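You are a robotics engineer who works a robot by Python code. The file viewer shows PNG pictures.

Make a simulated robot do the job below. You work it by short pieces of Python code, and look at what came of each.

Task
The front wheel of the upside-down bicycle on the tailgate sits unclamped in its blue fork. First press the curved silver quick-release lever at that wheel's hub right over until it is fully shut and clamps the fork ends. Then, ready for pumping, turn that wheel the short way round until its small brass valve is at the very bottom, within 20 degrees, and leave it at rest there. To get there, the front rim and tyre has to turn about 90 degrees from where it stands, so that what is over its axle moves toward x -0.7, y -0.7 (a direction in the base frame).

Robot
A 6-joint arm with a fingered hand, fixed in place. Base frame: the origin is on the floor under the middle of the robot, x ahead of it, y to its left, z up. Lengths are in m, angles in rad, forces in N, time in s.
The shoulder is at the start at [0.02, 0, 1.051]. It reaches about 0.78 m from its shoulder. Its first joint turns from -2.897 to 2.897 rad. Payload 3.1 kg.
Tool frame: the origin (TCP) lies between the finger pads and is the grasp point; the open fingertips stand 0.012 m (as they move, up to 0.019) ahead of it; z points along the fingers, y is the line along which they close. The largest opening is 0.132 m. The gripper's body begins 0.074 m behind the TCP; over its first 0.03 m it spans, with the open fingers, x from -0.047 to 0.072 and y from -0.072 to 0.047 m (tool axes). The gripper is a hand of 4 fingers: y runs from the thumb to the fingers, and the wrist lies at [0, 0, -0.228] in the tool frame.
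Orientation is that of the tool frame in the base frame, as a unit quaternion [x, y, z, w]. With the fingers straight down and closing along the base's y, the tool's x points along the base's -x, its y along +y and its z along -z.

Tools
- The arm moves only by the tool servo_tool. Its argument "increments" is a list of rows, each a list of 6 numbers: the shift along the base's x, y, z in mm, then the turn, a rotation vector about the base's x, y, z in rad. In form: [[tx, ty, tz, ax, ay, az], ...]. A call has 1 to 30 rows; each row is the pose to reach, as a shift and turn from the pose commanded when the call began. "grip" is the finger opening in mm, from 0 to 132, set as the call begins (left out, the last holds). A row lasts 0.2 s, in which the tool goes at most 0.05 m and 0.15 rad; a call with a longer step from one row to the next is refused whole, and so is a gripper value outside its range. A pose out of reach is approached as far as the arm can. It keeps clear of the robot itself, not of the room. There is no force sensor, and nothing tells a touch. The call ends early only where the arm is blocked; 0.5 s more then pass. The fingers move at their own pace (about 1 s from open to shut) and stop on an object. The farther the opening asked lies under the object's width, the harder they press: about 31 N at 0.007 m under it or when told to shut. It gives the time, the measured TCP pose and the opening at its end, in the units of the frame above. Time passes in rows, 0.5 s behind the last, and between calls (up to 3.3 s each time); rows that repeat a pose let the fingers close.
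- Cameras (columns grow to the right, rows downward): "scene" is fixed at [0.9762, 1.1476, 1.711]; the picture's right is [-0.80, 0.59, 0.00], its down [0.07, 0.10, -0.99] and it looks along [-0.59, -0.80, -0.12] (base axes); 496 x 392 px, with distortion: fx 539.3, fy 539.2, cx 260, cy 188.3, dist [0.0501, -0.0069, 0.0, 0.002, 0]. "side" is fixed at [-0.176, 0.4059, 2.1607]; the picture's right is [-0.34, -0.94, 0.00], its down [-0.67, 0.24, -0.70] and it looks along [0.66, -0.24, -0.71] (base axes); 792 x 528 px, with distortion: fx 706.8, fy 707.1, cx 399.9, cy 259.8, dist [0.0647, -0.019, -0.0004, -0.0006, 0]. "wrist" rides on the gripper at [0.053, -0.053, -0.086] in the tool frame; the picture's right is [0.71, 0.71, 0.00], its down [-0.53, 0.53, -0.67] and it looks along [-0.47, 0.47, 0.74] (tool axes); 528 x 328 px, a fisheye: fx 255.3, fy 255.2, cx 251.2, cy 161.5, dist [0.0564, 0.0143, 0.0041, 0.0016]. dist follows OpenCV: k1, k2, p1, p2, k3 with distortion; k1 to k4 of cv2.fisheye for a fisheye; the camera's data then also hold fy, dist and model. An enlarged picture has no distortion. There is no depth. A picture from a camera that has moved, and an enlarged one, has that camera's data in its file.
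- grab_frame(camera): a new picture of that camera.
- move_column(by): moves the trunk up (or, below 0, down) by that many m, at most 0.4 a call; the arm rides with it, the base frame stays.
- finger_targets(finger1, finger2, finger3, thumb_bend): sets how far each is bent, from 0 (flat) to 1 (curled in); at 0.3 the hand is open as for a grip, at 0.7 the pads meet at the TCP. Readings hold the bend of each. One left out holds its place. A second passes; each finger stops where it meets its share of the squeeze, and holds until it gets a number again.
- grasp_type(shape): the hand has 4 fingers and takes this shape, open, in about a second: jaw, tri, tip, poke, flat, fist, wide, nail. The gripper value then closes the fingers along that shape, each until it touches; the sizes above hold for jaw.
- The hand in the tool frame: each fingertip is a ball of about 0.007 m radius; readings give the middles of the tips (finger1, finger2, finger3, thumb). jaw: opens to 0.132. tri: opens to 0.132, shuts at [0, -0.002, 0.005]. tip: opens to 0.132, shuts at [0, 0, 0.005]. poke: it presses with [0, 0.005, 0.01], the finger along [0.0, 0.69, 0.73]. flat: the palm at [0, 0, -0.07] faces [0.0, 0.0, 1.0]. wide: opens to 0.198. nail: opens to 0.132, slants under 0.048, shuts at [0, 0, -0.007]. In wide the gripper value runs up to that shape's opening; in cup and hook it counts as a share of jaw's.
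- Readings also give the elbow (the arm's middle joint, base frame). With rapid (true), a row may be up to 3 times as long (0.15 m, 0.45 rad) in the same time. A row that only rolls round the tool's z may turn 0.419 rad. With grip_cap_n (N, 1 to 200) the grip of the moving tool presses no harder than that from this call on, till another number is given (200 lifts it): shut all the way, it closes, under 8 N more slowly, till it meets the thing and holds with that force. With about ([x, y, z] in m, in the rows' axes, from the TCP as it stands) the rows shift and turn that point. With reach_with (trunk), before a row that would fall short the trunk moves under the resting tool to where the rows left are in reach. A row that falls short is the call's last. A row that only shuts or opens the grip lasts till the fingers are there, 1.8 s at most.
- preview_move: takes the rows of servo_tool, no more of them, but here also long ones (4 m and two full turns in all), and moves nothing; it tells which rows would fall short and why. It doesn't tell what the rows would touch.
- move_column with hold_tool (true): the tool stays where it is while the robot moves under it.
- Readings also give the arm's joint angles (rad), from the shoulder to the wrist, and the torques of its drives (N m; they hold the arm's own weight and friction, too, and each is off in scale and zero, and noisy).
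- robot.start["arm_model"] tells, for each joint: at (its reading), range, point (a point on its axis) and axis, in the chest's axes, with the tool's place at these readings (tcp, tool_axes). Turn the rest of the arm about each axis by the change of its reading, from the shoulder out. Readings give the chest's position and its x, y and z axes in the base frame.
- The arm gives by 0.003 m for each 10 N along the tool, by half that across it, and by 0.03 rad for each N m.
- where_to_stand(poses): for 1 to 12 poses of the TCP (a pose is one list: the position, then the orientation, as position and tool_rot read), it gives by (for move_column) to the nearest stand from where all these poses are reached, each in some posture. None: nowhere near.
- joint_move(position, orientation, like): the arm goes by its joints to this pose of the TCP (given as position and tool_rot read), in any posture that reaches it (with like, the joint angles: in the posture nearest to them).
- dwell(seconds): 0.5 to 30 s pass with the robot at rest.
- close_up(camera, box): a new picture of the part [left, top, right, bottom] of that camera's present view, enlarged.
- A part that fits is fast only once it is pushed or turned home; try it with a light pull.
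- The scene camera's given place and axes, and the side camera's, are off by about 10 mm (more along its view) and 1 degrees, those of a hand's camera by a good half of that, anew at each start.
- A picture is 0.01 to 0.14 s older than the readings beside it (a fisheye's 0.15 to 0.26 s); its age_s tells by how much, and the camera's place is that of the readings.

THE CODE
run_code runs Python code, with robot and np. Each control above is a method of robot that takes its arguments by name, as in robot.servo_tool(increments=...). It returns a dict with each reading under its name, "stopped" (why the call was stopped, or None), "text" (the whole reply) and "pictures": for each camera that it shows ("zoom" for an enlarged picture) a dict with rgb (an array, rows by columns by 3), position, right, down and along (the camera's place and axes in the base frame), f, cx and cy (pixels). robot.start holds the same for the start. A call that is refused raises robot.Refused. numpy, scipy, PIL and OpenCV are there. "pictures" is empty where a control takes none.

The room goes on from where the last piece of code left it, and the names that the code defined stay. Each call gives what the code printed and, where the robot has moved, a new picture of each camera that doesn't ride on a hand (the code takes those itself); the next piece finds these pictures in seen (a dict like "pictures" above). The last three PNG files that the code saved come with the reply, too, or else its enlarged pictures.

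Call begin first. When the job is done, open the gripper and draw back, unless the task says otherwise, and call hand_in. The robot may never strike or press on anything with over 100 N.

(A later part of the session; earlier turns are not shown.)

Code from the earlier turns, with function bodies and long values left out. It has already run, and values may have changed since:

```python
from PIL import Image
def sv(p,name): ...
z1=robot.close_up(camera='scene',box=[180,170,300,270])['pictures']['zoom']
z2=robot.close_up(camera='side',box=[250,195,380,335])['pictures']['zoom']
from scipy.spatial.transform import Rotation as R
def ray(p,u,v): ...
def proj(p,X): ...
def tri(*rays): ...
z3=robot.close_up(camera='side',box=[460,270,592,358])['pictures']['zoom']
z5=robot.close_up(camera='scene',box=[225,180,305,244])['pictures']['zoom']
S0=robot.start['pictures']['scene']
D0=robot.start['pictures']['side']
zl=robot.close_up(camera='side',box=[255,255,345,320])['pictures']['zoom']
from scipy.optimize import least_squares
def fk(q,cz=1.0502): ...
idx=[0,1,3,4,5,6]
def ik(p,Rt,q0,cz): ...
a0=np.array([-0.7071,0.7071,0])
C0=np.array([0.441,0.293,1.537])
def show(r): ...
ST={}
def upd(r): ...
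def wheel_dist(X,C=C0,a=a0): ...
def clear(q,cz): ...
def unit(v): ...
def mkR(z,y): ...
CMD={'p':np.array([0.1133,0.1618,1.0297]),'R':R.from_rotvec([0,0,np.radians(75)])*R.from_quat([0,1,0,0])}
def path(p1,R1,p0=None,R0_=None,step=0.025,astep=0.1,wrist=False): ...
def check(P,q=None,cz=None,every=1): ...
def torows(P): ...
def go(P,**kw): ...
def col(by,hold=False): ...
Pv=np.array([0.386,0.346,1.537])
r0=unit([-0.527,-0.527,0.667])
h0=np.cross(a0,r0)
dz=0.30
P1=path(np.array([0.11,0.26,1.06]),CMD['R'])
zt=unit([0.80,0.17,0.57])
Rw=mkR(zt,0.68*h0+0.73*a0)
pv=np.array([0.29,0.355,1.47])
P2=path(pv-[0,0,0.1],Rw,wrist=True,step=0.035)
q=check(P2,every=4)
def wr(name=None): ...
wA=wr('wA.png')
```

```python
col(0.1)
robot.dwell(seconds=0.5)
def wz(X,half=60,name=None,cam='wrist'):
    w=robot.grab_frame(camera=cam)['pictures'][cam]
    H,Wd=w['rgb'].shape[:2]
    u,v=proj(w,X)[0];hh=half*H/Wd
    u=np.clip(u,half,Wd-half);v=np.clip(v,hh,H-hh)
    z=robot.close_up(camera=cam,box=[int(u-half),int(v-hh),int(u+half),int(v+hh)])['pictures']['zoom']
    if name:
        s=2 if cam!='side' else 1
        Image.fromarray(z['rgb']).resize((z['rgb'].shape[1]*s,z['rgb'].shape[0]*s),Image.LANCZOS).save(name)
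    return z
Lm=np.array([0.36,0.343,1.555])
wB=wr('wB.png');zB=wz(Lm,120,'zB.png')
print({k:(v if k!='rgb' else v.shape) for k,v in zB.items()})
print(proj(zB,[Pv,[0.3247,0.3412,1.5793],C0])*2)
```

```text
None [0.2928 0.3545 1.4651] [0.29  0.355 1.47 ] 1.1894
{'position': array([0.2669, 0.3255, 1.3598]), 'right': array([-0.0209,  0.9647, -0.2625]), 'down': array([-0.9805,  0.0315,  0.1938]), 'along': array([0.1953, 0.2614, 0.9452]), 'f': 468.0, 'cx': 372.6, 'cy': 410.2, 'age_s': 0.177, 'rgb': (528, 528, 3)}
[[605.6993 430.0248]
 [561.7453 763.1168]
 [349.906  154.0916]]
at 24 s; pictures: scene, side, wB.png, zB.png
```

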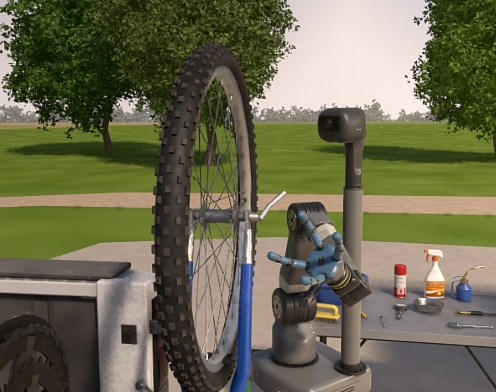

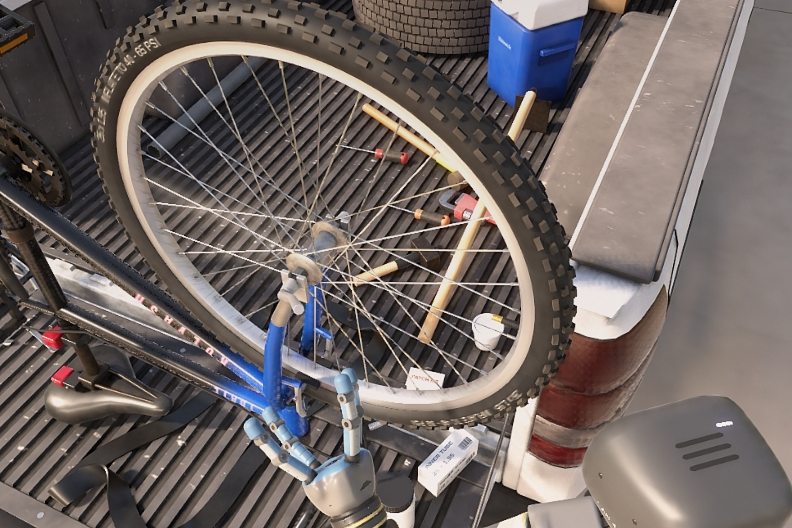

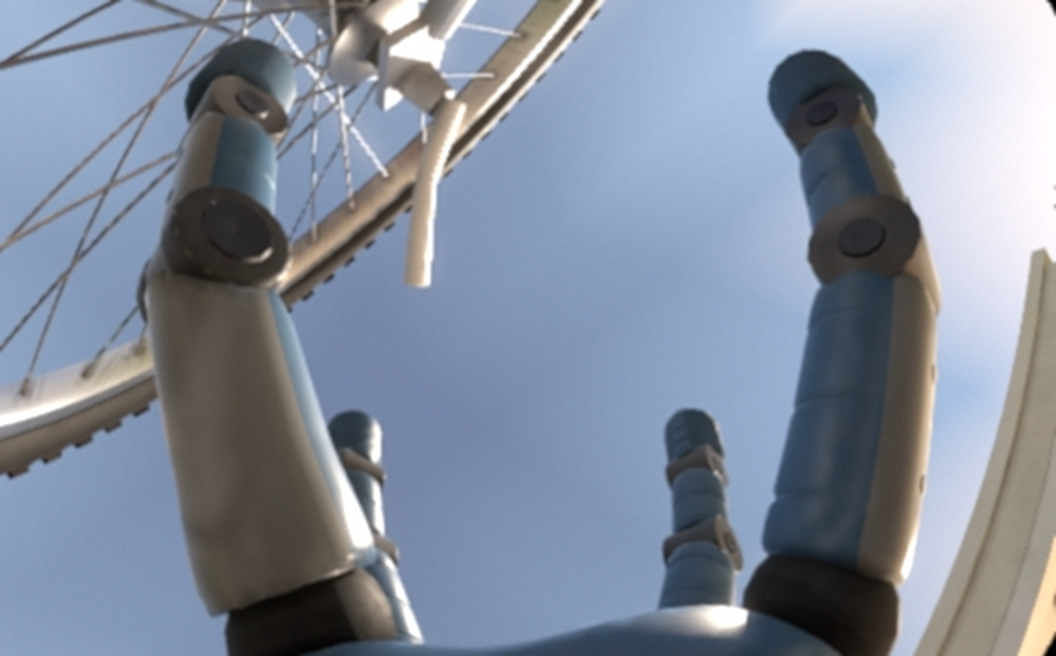

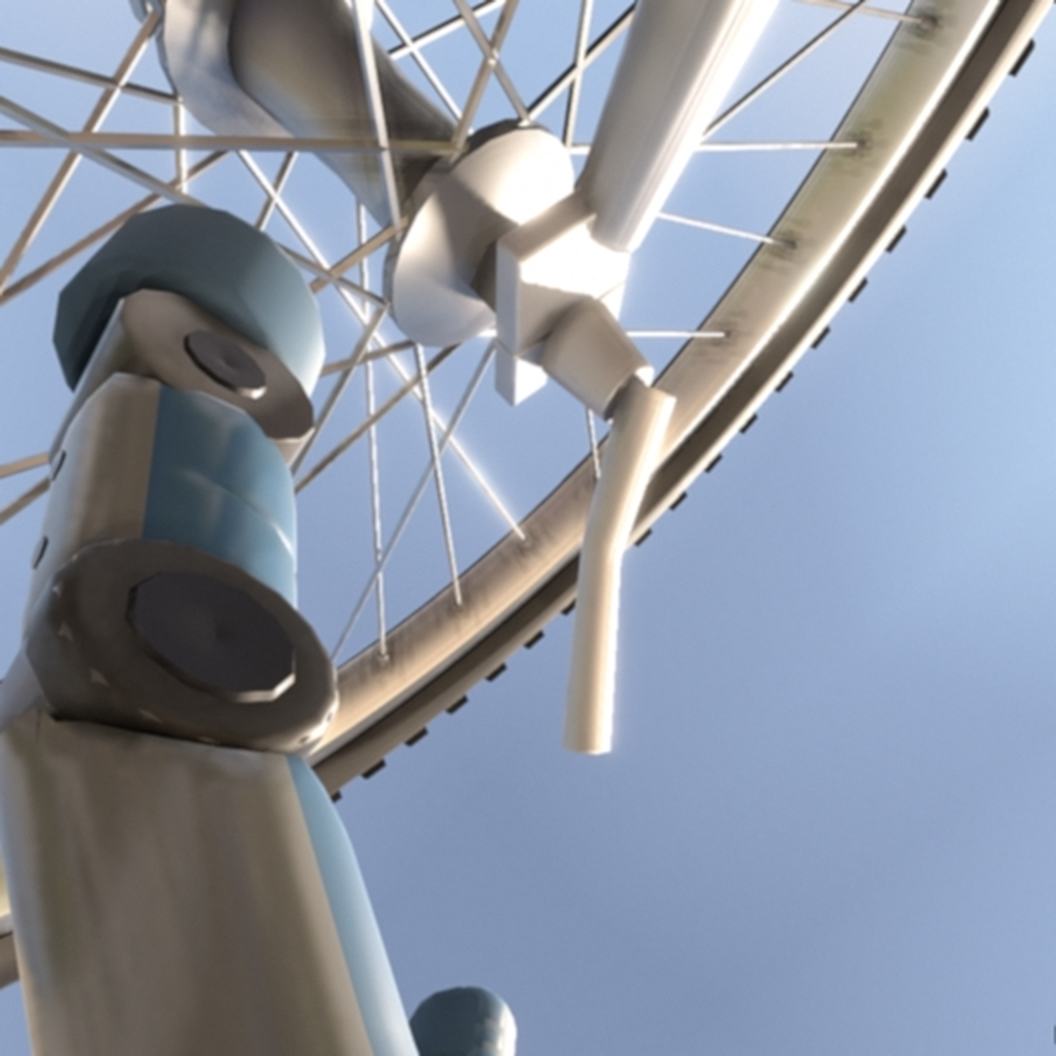

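```python
r=upd(robot.dwell(seconds=0.5))
tips=ST['p']+ST['R'].apply(np.array(r['fingertips']));print(tips, r['fingertips'])
zc1=wz(ST['p']+[0.01,0,0.02],55,'c1.png',cam='scene');zc2=wz(ST['p'],85,'c2.png',cam='side')
print(proj(zc1,tips)*2);print(proj(zc2,tips))
print(proj(wB,tips)*2)
```

```text
[[0.3245 0.3946 1.4177]
 [0.2627 0.416  1.4967]
 [0.2657 0.3159 1.5242]
 [0.3271 0.2961 1.4439]] [[0.0715, -0.0001, 0.0051], [-0.0002, 0.0733, 0.0047], [-0.0734, -0.0003, 0.0054], [-0.0001, -0.0727, 0.005]]
[[534.4939 764.4404]
 [825.9359 374.9222]
 [509.0249 184.0609]
 [240.2656 551.8887]]
[[239.2403 312.4348]
 [161.4161 368.2966]
 [566.4476 166.4247]
 [591.1611 140.4478]]
[[768.3091  94.9222]
 [667.7456 430.8008]
 [334.4447 427.9779]
 [228.8318  92.166 ]]
at 24 s; pictures: scene, side, c1.png, c2.png
```

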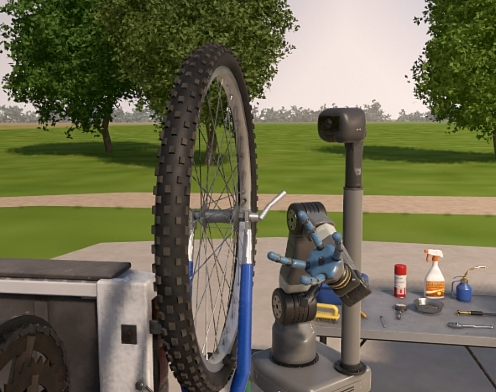

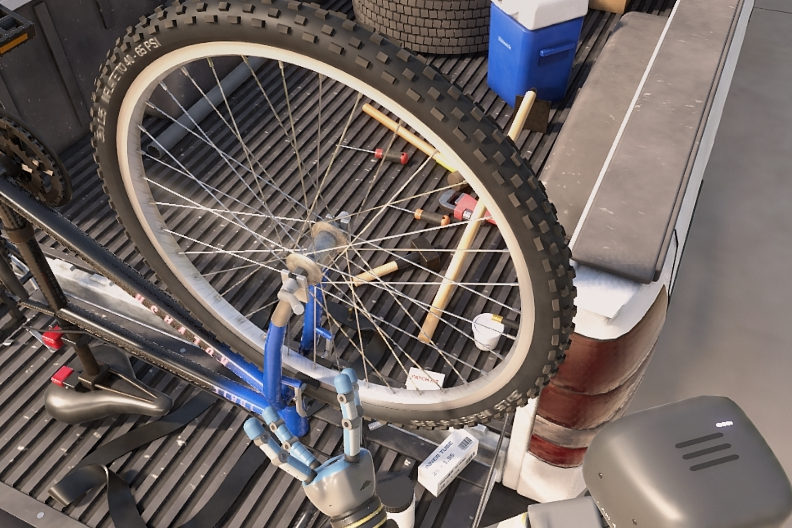

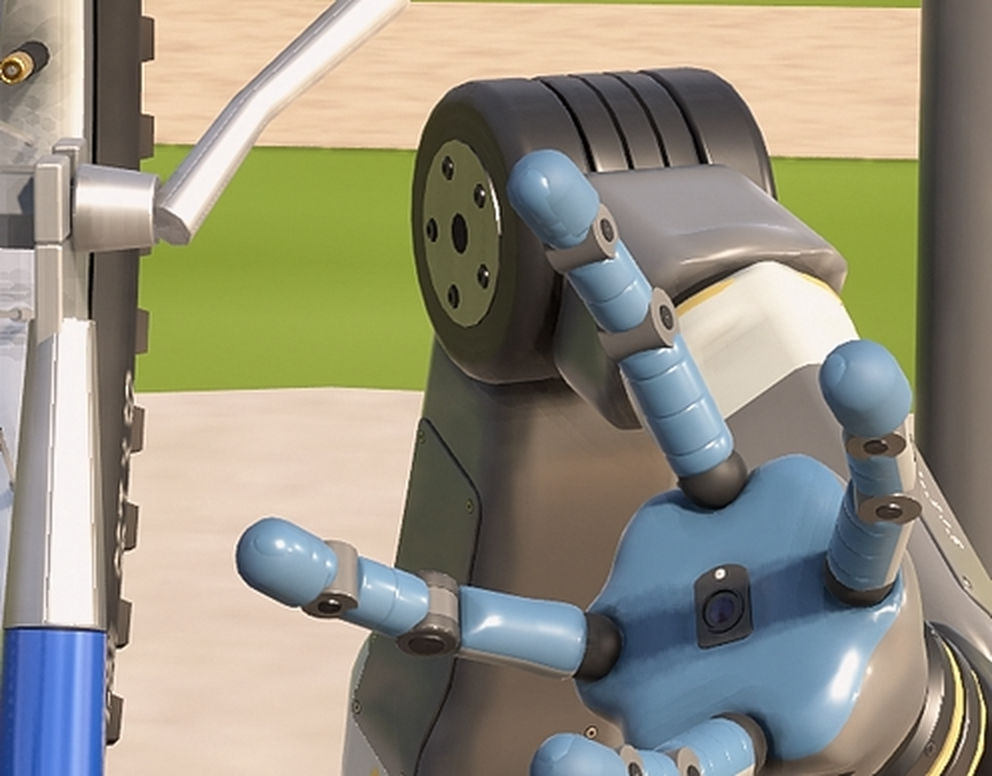

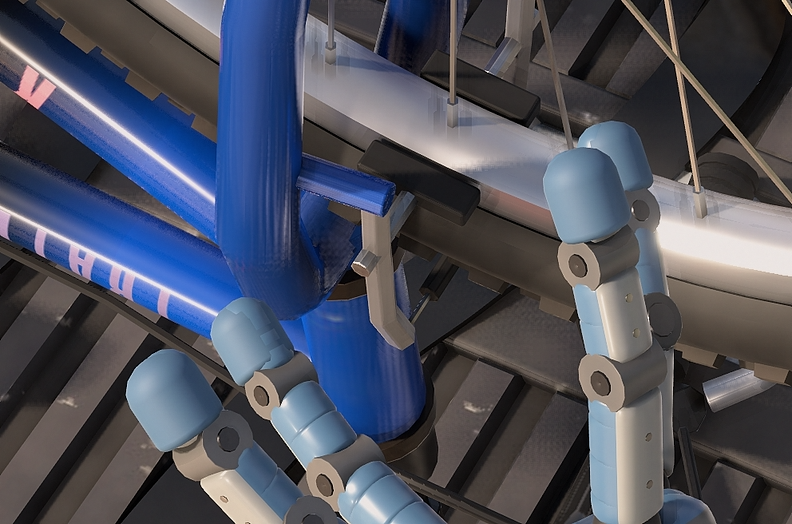

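```python
def fitrot(p,X,uv):
    def f(x):
        Rr=R.from_rotvec(x[0]*np.array(p['right'])+x[1]*np.array(p['down']))
        q=dict(p);
        for k in ('right','down','along'): q[k]=Rr.apply(p[k])
        return (proj(q,X)-uv).ravel()
    s=least_squares(f,[0,0]);print(s.x,s.fun.round(1))
    return R.from_rotvec(s.x[0]*np.array(p['right'])+s.x[1]*np.array(p['down']))
Rs=fitrot(zc1,tips,np.array([[567,768],[857,378],[543,187],[274,555]])/2)
Rd=fitrot(zc2,tips,np.array([[243,328],[163,384],[578,183],[606,152]]))
def fw(x):
    q=dict(wB);q['position']=wB['position']+x[0]*wB['right']+x[1]*wB['down']+x[2]*wB['along']
    return (proj(q,tips)-np.array([[815,90],[691,433],[355,434],[245,85]])/2).ravel()
s=least_squares(fw,[0,0,0]);print(s.x,s.fun.round(1));WO=s.x
def cor(p):
    q=dict(p)
    if np.linalg.norm(p['position']-S0['position'])<1e-3: Rr=Rs
    elif np.linalg.norm(p['position']-D0['position'])<1e-3: Rr=Rd
    else:
        q['position']=p['position']+WO[0]*p['right']+WO[1]*p['down']+WO[2]*p['along'];return q
    for k in ('right','down','along'): q[k]=Rr.apply(p[k])
    return q
def cr(p,u,v,s=1): return ray(cor(p),u/s,v/s)
F={}
for nm,rs in dict(tip=[cr(z5,365,72),cr(zl,381,432),cr(zB,588,749,2)],
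    bend=[cr(z5,270,160),cr(zl,328,350),cr(zB,603,550,2)],
    root=[cr(z5,217,238),cr(zl,240,325),cr(zB,652,390,2)],
    cone=[cr(z5,207,225),cr(zl,278,296),cr(zB,627,393,2)],
    nfl=[cr(z1,232,183),cr(z2,355,275),cr(zB,482,236,2)],
    ffl=[cr(z1,112,180),cr(z2,447,158)],
    valve=[cr(z5,110,122),cr(z3,198,266)]).items():
    F[nm],e=tri(*rs);print(nm,F[nm],e, tri(*rs[:2])[0])
for nm in ('tip','bend','root','cone'):
    d=F[nm]-F['nfl'];print(nm,'a',d@a0,'w',d@unit([-1,-1,0]),'z',d[2])
```

```text
[ 0.0006 -0.0067] [ 0.1 -0.1  1.1  0.1 -0.6  0.  -0.6 -0.1]
[ 0.0044 -0.0025] [ 4.  -0.6  6.1 -0.7 -3.6 -1.7 -6.9  3.3]
[-0.0067 -0.0008  0.005 ] [-1.2  1.4  1.2  1.5 -2.3  0.4  1.4 -2.1]
tip [0.3302 0.3413 1.5803] [0.0014, 0.0018, 0.0013] [0.3314 0.3413 1.5798]
bend [0.3687 0.3418 1.556 ] [0.0019, 0.0019, 0.0013] [0.37   0.342  1.5553]
root [0.3956 0.3501 1.536 ] [0.0025, 0.0021, 0.0017] [0.3973 0.351  1.535 ]
cone [0.396  0.3448 1.5393] [0.0026, 0.0025, 0.0013] [0.3972 0.345  1.5384]
nfl [0.4262 0.3146 1.5383] [0.0029, 0.0027, 0.0011] [0.4271 0.3147 1.5376]
ffl [0.4692 0.2717 1.5379] [0.0033, 0.0033] [0.4692 0.2717 1.5379]
valve [0.2847 0.1281 1.5353] [0.0016, 0.0016] [0.2847 0.1281 1.5353]
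tip a 0.08673219490208577 w 0.049042303352373334 z 0.04201648117205958
bend a 0.0598912164558179 w 0.021401863194981195 z 0.017724269801642212
root a 0.046757476567405525 w -0.00351655928756211 z -0.002273989757640482
cone a 0.04268683704709199 w 2.320434728305225e-05 z 0.000975561085795551
at 24 s; pictures: none, as the robot has not moved
```

```python
r=upd(robot.grasp_type(shape='poke'));r=upd(robot.dwell(seconds=1.0));show(r)
zc1=wz(ST['p']+[0.0,0,0.02],65,'c1.png',cam='scene');zc2=wz(ST['p']+[0,0,0.02],110,'c2.png',cam='side')
w=wr('w.png')
```

```text
stopped : None
time : 26.6
position : [0.2912, 0.355, 1.4675]
tool_rot : [0.056, 0.458, 0.293, 0.837]
grip_width : 0.0
shape : poke
bend : [0.76, 0.77, 0.76, 0.91]
fingertips : [[0.0202, 0.0008, -0.0265], [-0.0003, 0.0197, -0.0269], [-0.019, -0.0008, -0.0261], [0.0001, -0.0002, 0.0048]]
joint angles : [-1.295, 0.173, 0.0, 1.967, -2.334, 1.557, 1.192]
joint torques : [-0.02, -6.4, 0.02, -5.14, -0.37, 0.43, -0.02]
elbow : [0.0404, 0.0777, 1.4563]
chest position : [0.0011, 0.0015, 1.1892]
trunk travel left (down, up) : [-0.315, 0.071]
at 27 s; pictures: scene, side, c1.png, c2.png, w.png
```

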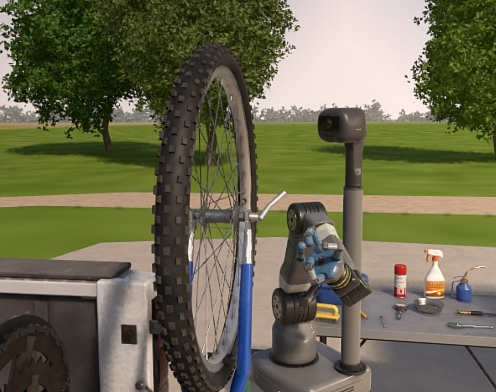

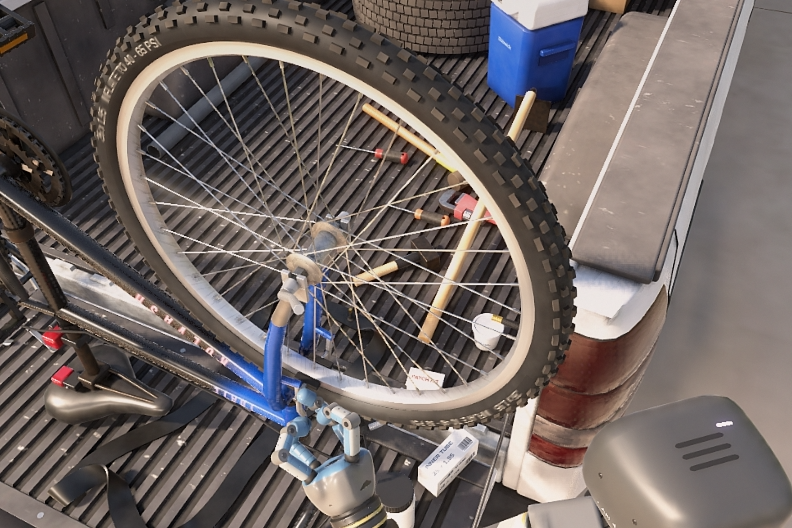

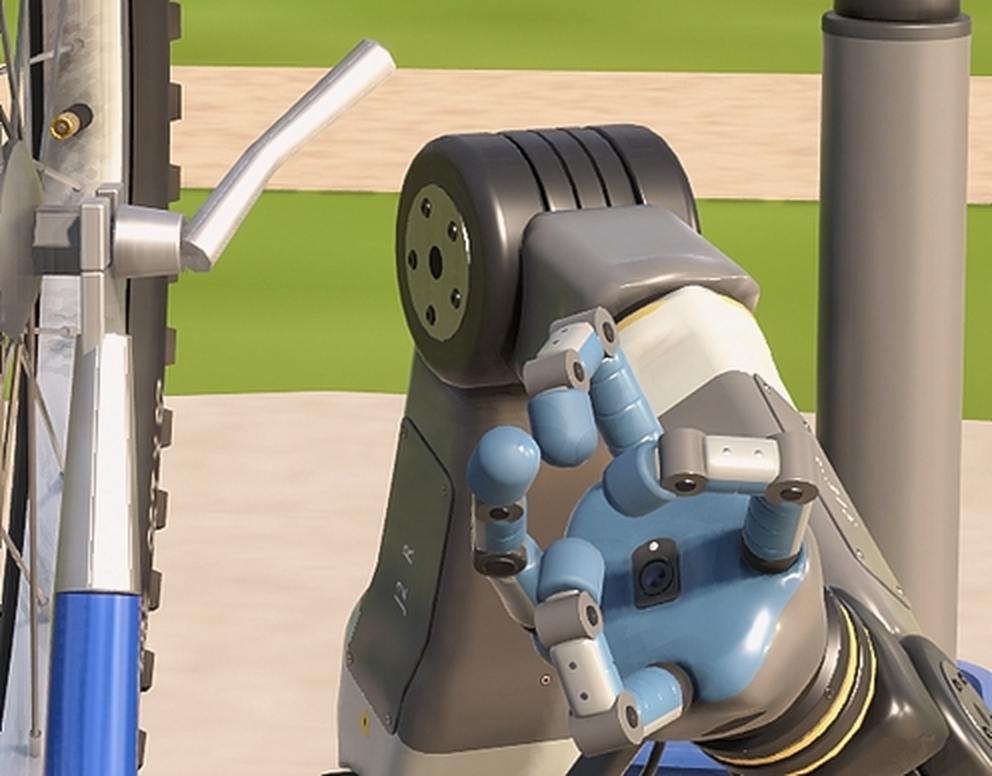

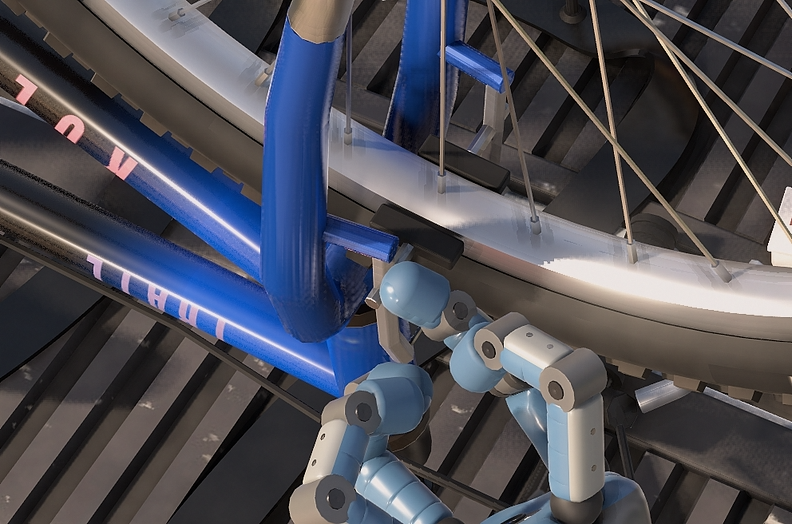

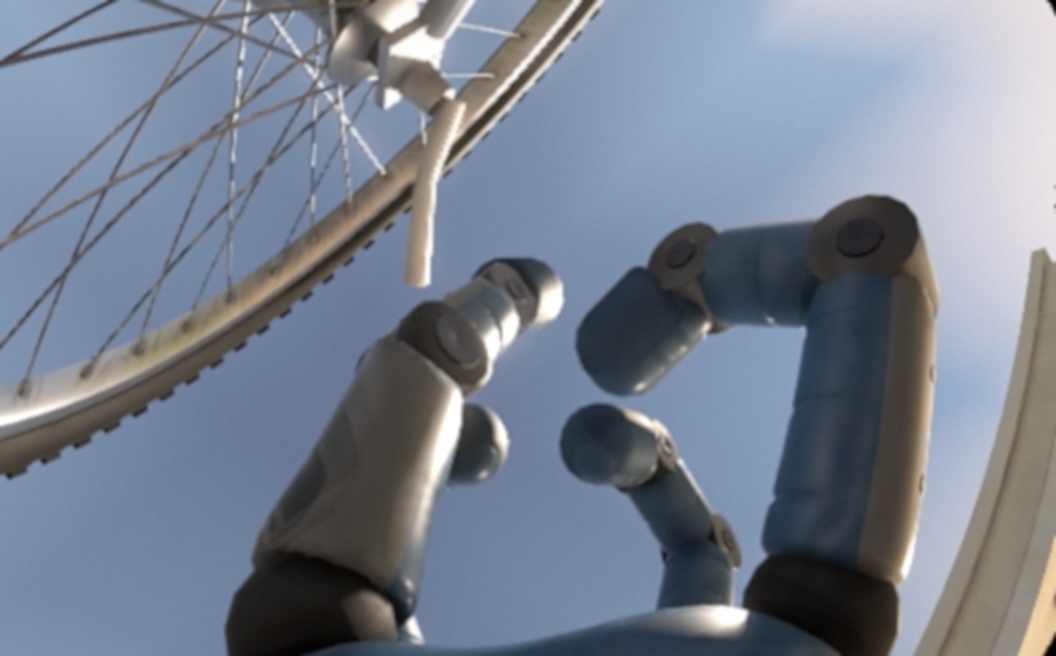

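```python
w0=unit([-1,-1,0]);ez=np.array([0,0,1.])
r0=unit(0.76*w0+0.65*ez);h0=np.cross(a0,r0)
C0=(F['nfl']+F['ffl'])/2;Pv=F['nfl']+0.047*a0;print(C0,Pv,r0,h0)
wheel_dist.__defaults__=(C0,a0)
def L(ang,rho,h=0): 
    t=np.radians(ang);return Pv+rho*(np.cos(t)*r0+np.sin(t)*a0)+h*h0
def loc(X):
    d=np.array(X)-Pv;return dict(r=round(d@r0,4),a=round(d@a0,4),h=round(d@h0,4),ang=round(np.degrees(np.arctan2(d@a0,d@r0)),1),rho=round(np.hypot(d@r0,d@a0),4))
Rh=mkR(h0*np.cos(0.2)-a0*np.sin(0.2),a0);TH=np.array([0,-0.073,0.005])
def thumb_at(X): return (X-Rh.apply(TH),Rh)
P=path(*thumb_at(L(5,0.066,-0.04)))
q=check(P,every=2)
q=check([thumb_at(L(a,0.064,0.006)) for a in range(5,130,20)],q)
r=upd(robot.grasp_type(shape='jaw'));robot.dwell(seconds=0.6)
go(P)
w=wr('w.png')
```

```text
[0.4477 0.2932 1.5381] [0.393  0.3478 1.5383] [-0.5374 -0.5374  0.65  ] [0.4596 0.4596 0.76  ]
0 [0.29  0.355 1.492] [-1.26  0.15  1.95 -2.42  1.51  1.17] 0.0 {'upper': 0.115, 'fore': 0.109, 'wrist': 0.106, 'fing': 0.091, 'cam': 0.085}
2 [0.289 0.354 1.536] [-1.18  0.09  1.93 -2.62  1.42  1.18] 0.0 {'upper': 0.116, 'fore': 0.094, 'wrist': 0.097, 'fing': 0.087, 'cam': 0.069}
3 [0.288 0.354 1.558] [-1.13  0.07  1.9  -2.72  1.37  1.2 ] 0.0 {'upper': 0.116, 'fore': 0.087, 'wrist': 0.092, 'fing': 0.086, 'cam': 0.061}
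0 [0.311 0.376 1.592] [-1.1   0.15  1.68 -2.72  1.22  1.16] 0.0 {'upper': 0.104, 'fore': 0.08, 'wrist': 0.091, 'fing': 0.085, 'cam': 0.06}
1 [0.299 0.394 1.588] [-1.15  0.19  1.63 -2.69  1.24  1.11] 0.0 {'upper': 0.102, 'fore': 0.09, 'wrist': 0.113, 'fing': 0.107, 'cam': 0.082}
2 [0.293 0.414 1.58 ] [-1.19  0.25  1.58 -2.67  1.27  1.08] 0.0 {'upper': 0.101, 'fore': 0.099, 'wrist': 0.131, 'fing': 0.125, 'cam': 0.1}
3 [0.293 0.433 1.568] [-1.2   0.33  1.52 -2.66  1.29  1.08] 0.0 {'upper': 0.099, 'fore': 0.108, 'wrist': 0.144, 'fing': 0.138, 'cam': 0.113}
4 [0.301 0.448 1.554] [-1.2   0.4   1.47 -2.67  1.3   1.09] 0.0 {'upper': 0.097, 'fore': 0.113, 'wrist': 0.15, 'fing': 0.144, 'cam': 0.119}
5 [0.314 0.459 1.539] [-1.18  0.46  1.42 -2.68  1.31  1.11] 0.0 {'upper': 0.094, 'fore': 0.113, 'wrist': 0.148, 'fing': 0.142, 'cam': 0.117}
6 [0.332 0.463 1.526] [-1.15  0.52  1.39 -2.7   1.31  1.15] 0.0 {'upper': 0.089, 'fore': 0.109, 'wrist': 0.138, 'fing': 0.132, 'cam': 0.107}
pos [0.2905 0.3538 1.5558] err mm [ 2.2 -0.1 -2.1] rot err [-0.003  0.001  0.001] q [-1.127  0.059  1.915 -2.721  1.37   1.201] tau [ 0.28 -5.87 -5.21 -0.29  0.38  0.02] cz 1.1892
at 29 s; pictures: scene, side, w.png
```

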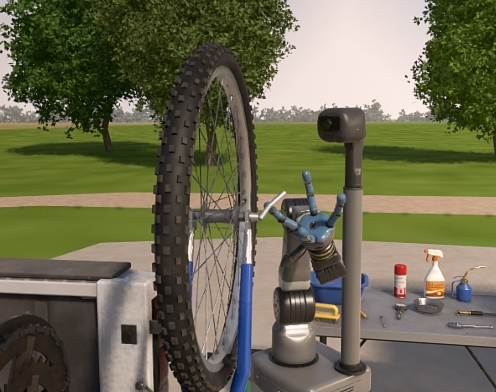

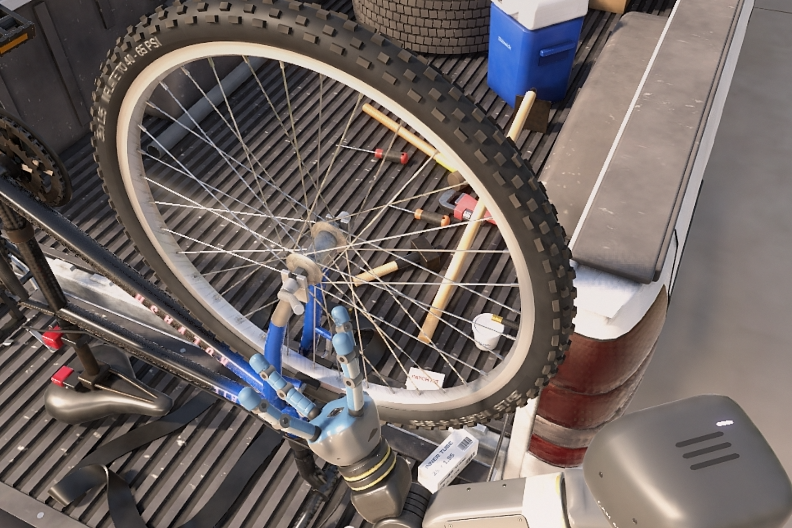

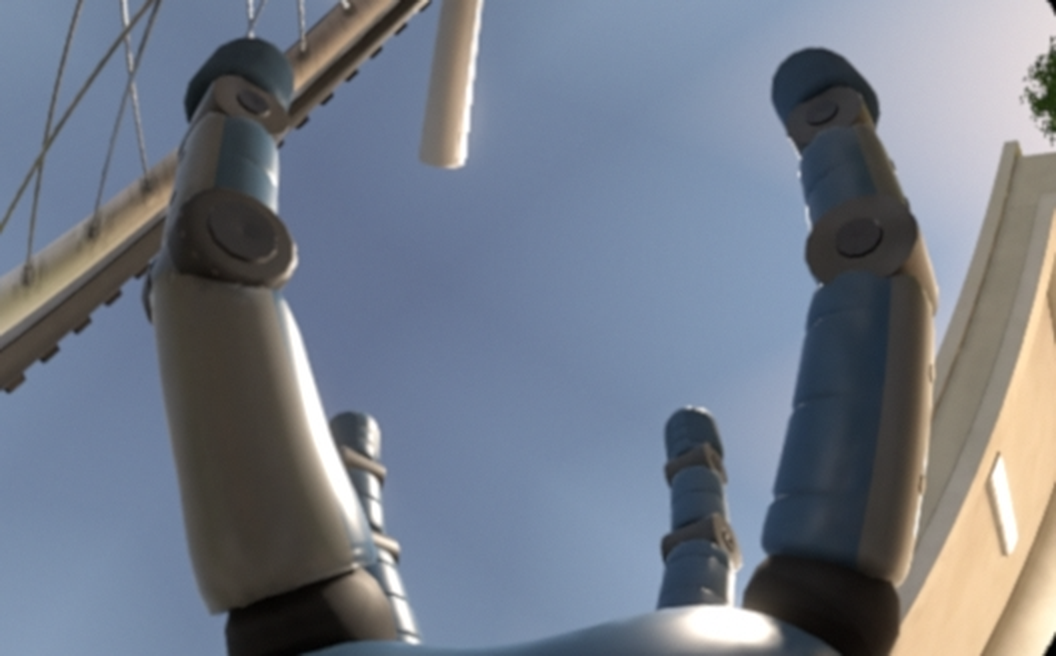

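```python
print('tip pred in wrist',proj(cor(w),F['tip'])*2)
r=go(path(*thumb_at(L(5,0.064,0.007)),step=0.008))
def thumb(): return ST['p']+ST['R'].apply(ST['r']['fingertips'][3])
print(loc(thumb()))
def look(c=None,hs=45,hd=70):
    c=Pv+0.025*a0 if c is None else c
    return wz(c,hs,'c1.png',cam='scene'),wz(c,hd,'c2.png',cam='side'),wr('w.png')
zc1,zc2,w=look()
```

```text
tip pred in wrist [[435.7193 148.752 ]]
pos [0.3125 0.3743 1.5906] err mm [ 1.4 -2.1 -1.7] rot err [-0.003  0.001  0.001] q [-1.091  0.134  1.691 -2.724  1.22   1.169] tau [-0.14 -6.74 -5.66 -0.24  0.48 -0.02] cz 1.1892
{'r': np.float64(0.0627), 'a': np.float64(0.0026), 'h': np.float64(0.0058), 'ang': np.float64(2.4), 'rho': np.float64(0.0628)}
at 32 s; pictures: scene, side, c1.png, c2.png, w.png
```

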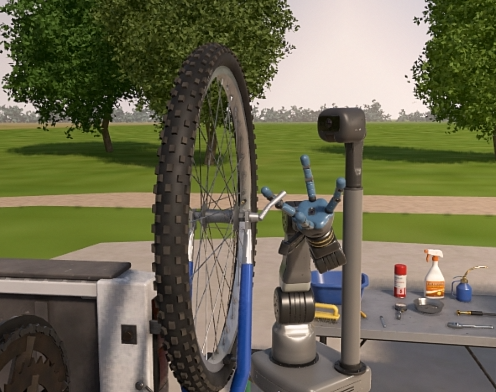

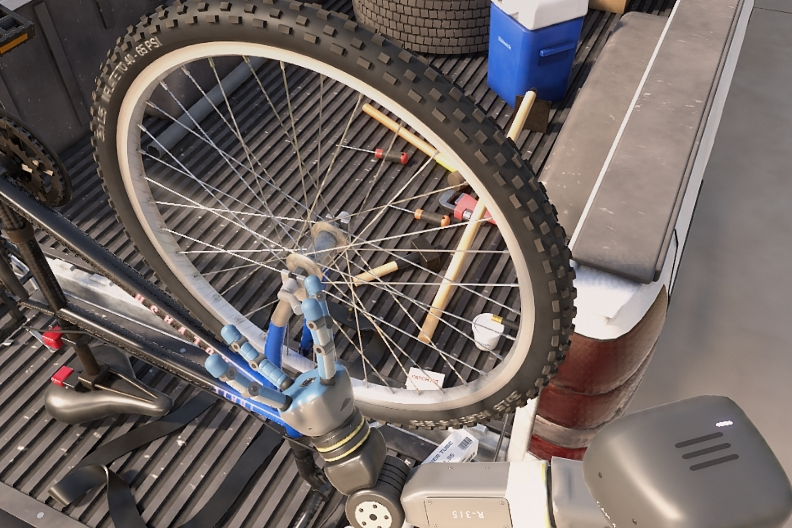

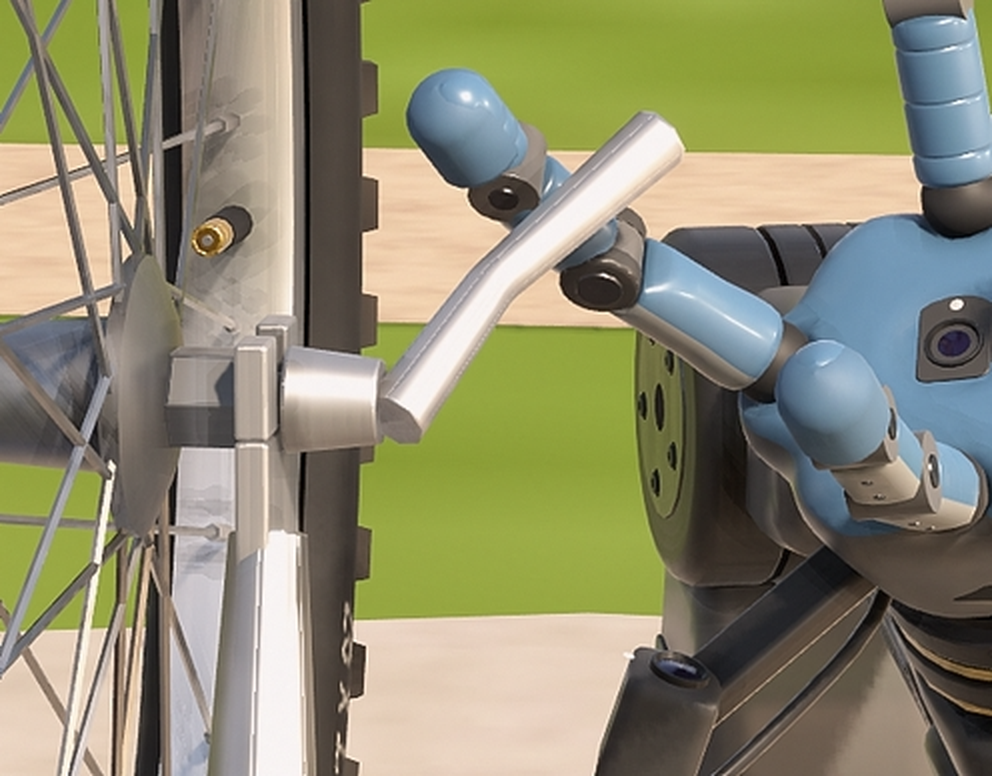

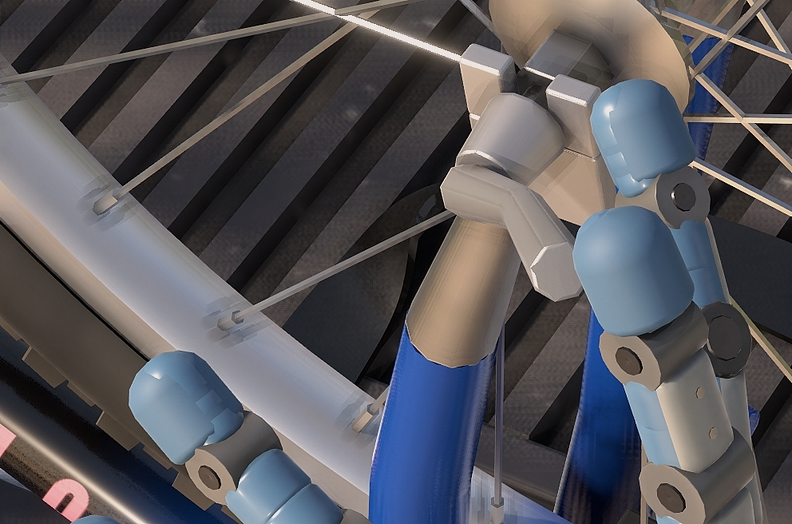

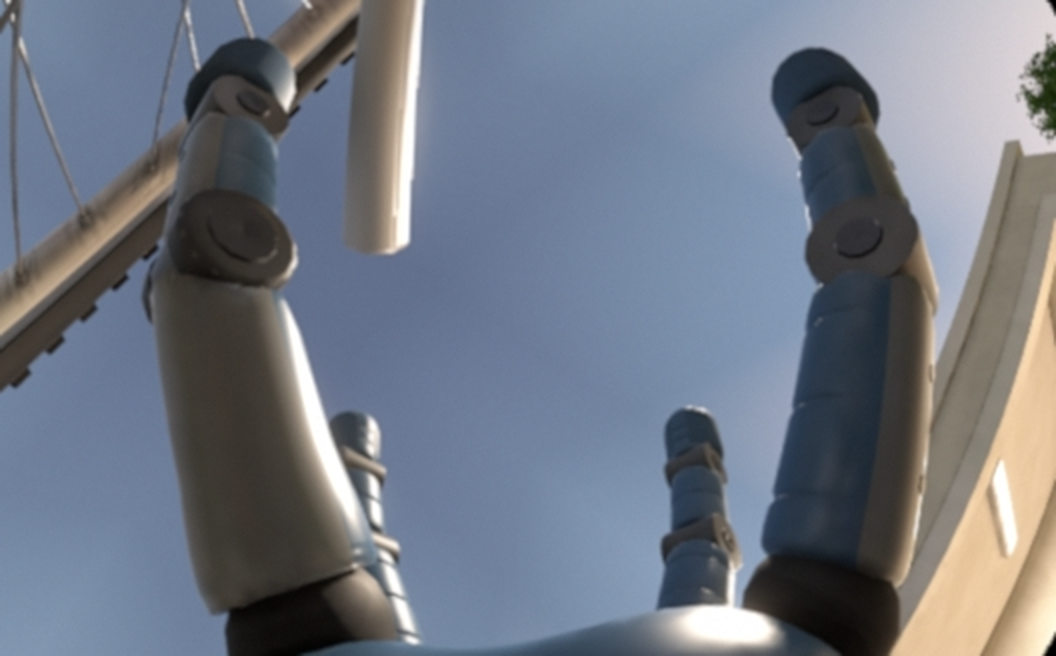

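```python
r=go([thumb_at(L(a,0.062,0.008)) for a in np.arange(8,41,4)])
print(loc(thumb()),r['fingertips'][3],r['bend'])
zc1,zc2,w=look()
```

```text
pos [0.2971 0.4093 1.5798] err mm [ 1.  -0.6 -2.7] rot err [-0.003  0.001  0.001] q [-1.173  0.227  1.607 -2.681  1.264  1.098] tau [-0.3  -7.11 -5.74 -0.25  0.31 -0.02] cz 1.1892
{'r': np.float64(0.0451), 'a': np.float64(0.0382), 'h': np.float64(0.0066), 'ang': np.float64(40.3), 'rho': np.float64(0.0592)} [0.0004, -0.0734, 0.0054] [0.3, 0.3, 0.29, 0.29]
at 34 s; pictures: scene, side, c1.png, c2.png, w.png
```

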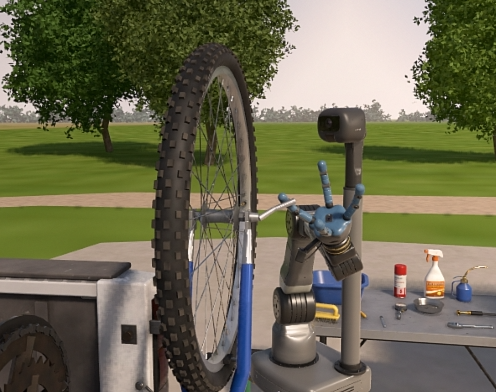

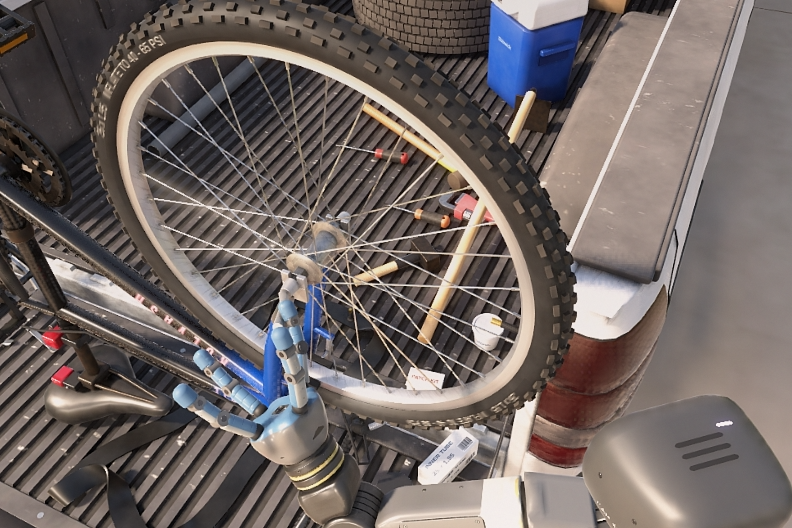

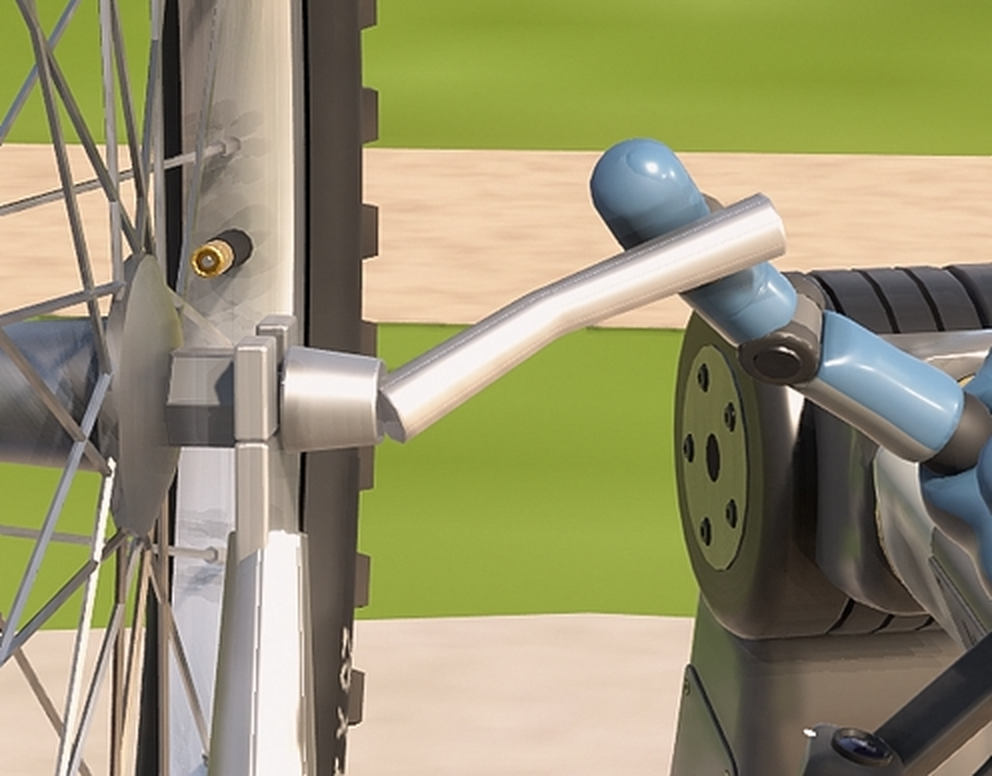

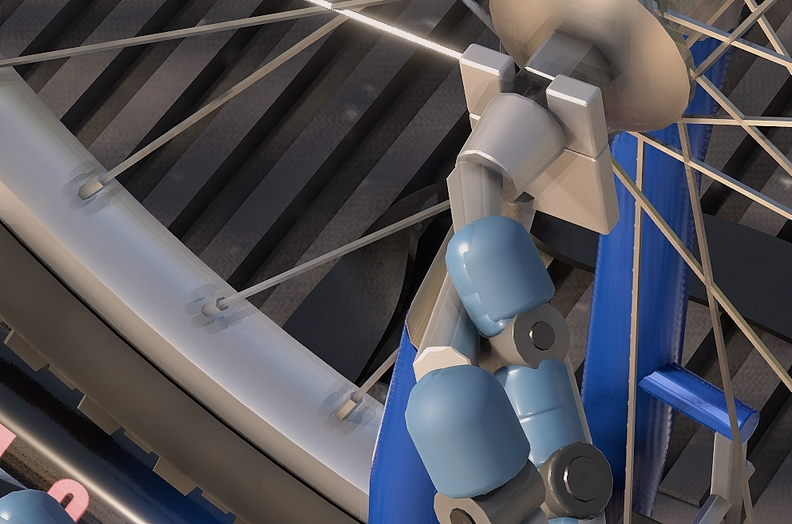

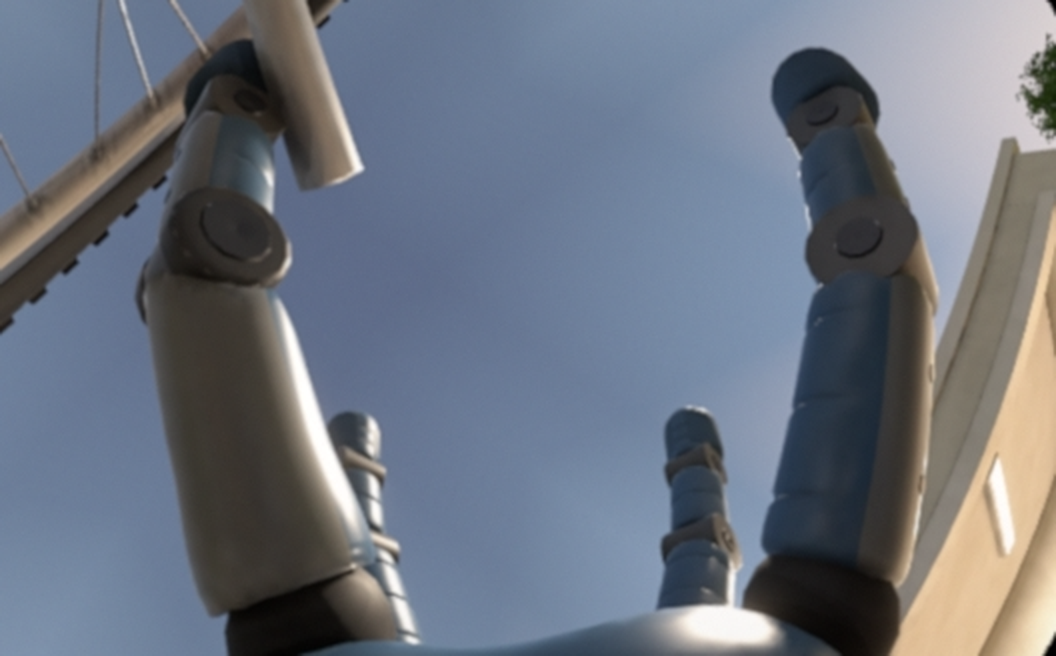

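```python
def tip_from_scene(z,u,v):
    o,d=cr(z,u,v,2);s=((Pv-o)@h0)/(d@h0);return o+s*d
print(tri(cr(zc1,772,224,2),cr(zc2,442,365)), loc(tri(cr(zc1,772,224,2),cr(zc2,442,365))[0]), loc(F['tip']))
r=go([thumb_at(L(a,0.063,0.008)) for a in np.arange(44,86,4)])
print(loc(thumb()),r['fingertips'][3],r['bend'])
zc1,zc2,w=look(Pv+0.035*a0)
```

```text
(array([0.3269, 0.3668, 1.565 ]), [0.0015, 0.0015]) {'r': np.float64(0.0427), 'a': np.float64(0.0602), 'h': np.float64(-0.0013), 'ang': np.float64(54.6), 'rho': np.float64(0.0738)} {'r': np.float64(0.0646), 'a': np.float64(0.0397), 'h': np.float64(0.0001), 'ang': np.float64(31.6), 'rho': np.float64(0.0758)}
pos [0.3032 0.447  1.554 ] err mm [ 1.3 -1.  -1.9] rot err [-0.003  0.001  0.001] q [-1.196  0.38   1.487 -2.674  1.3    1.093] tau [ 0.11 -8.65 -5.51 -0.24  0.4   0.04] cz 1.1892
{'r': np.float64(0.0048), 'a': np.float64(0.0606), 'h': np.float64(0.0071), 'ang': np.float64(85.4), 'rho': np.float64(0.0608)} [0.0004, -0.0734, 0.0054] [0.3, 0.3, 0.29, 0.3]
at 40 s; pictures: scene, side, c1.png, c2.png, w.png
```

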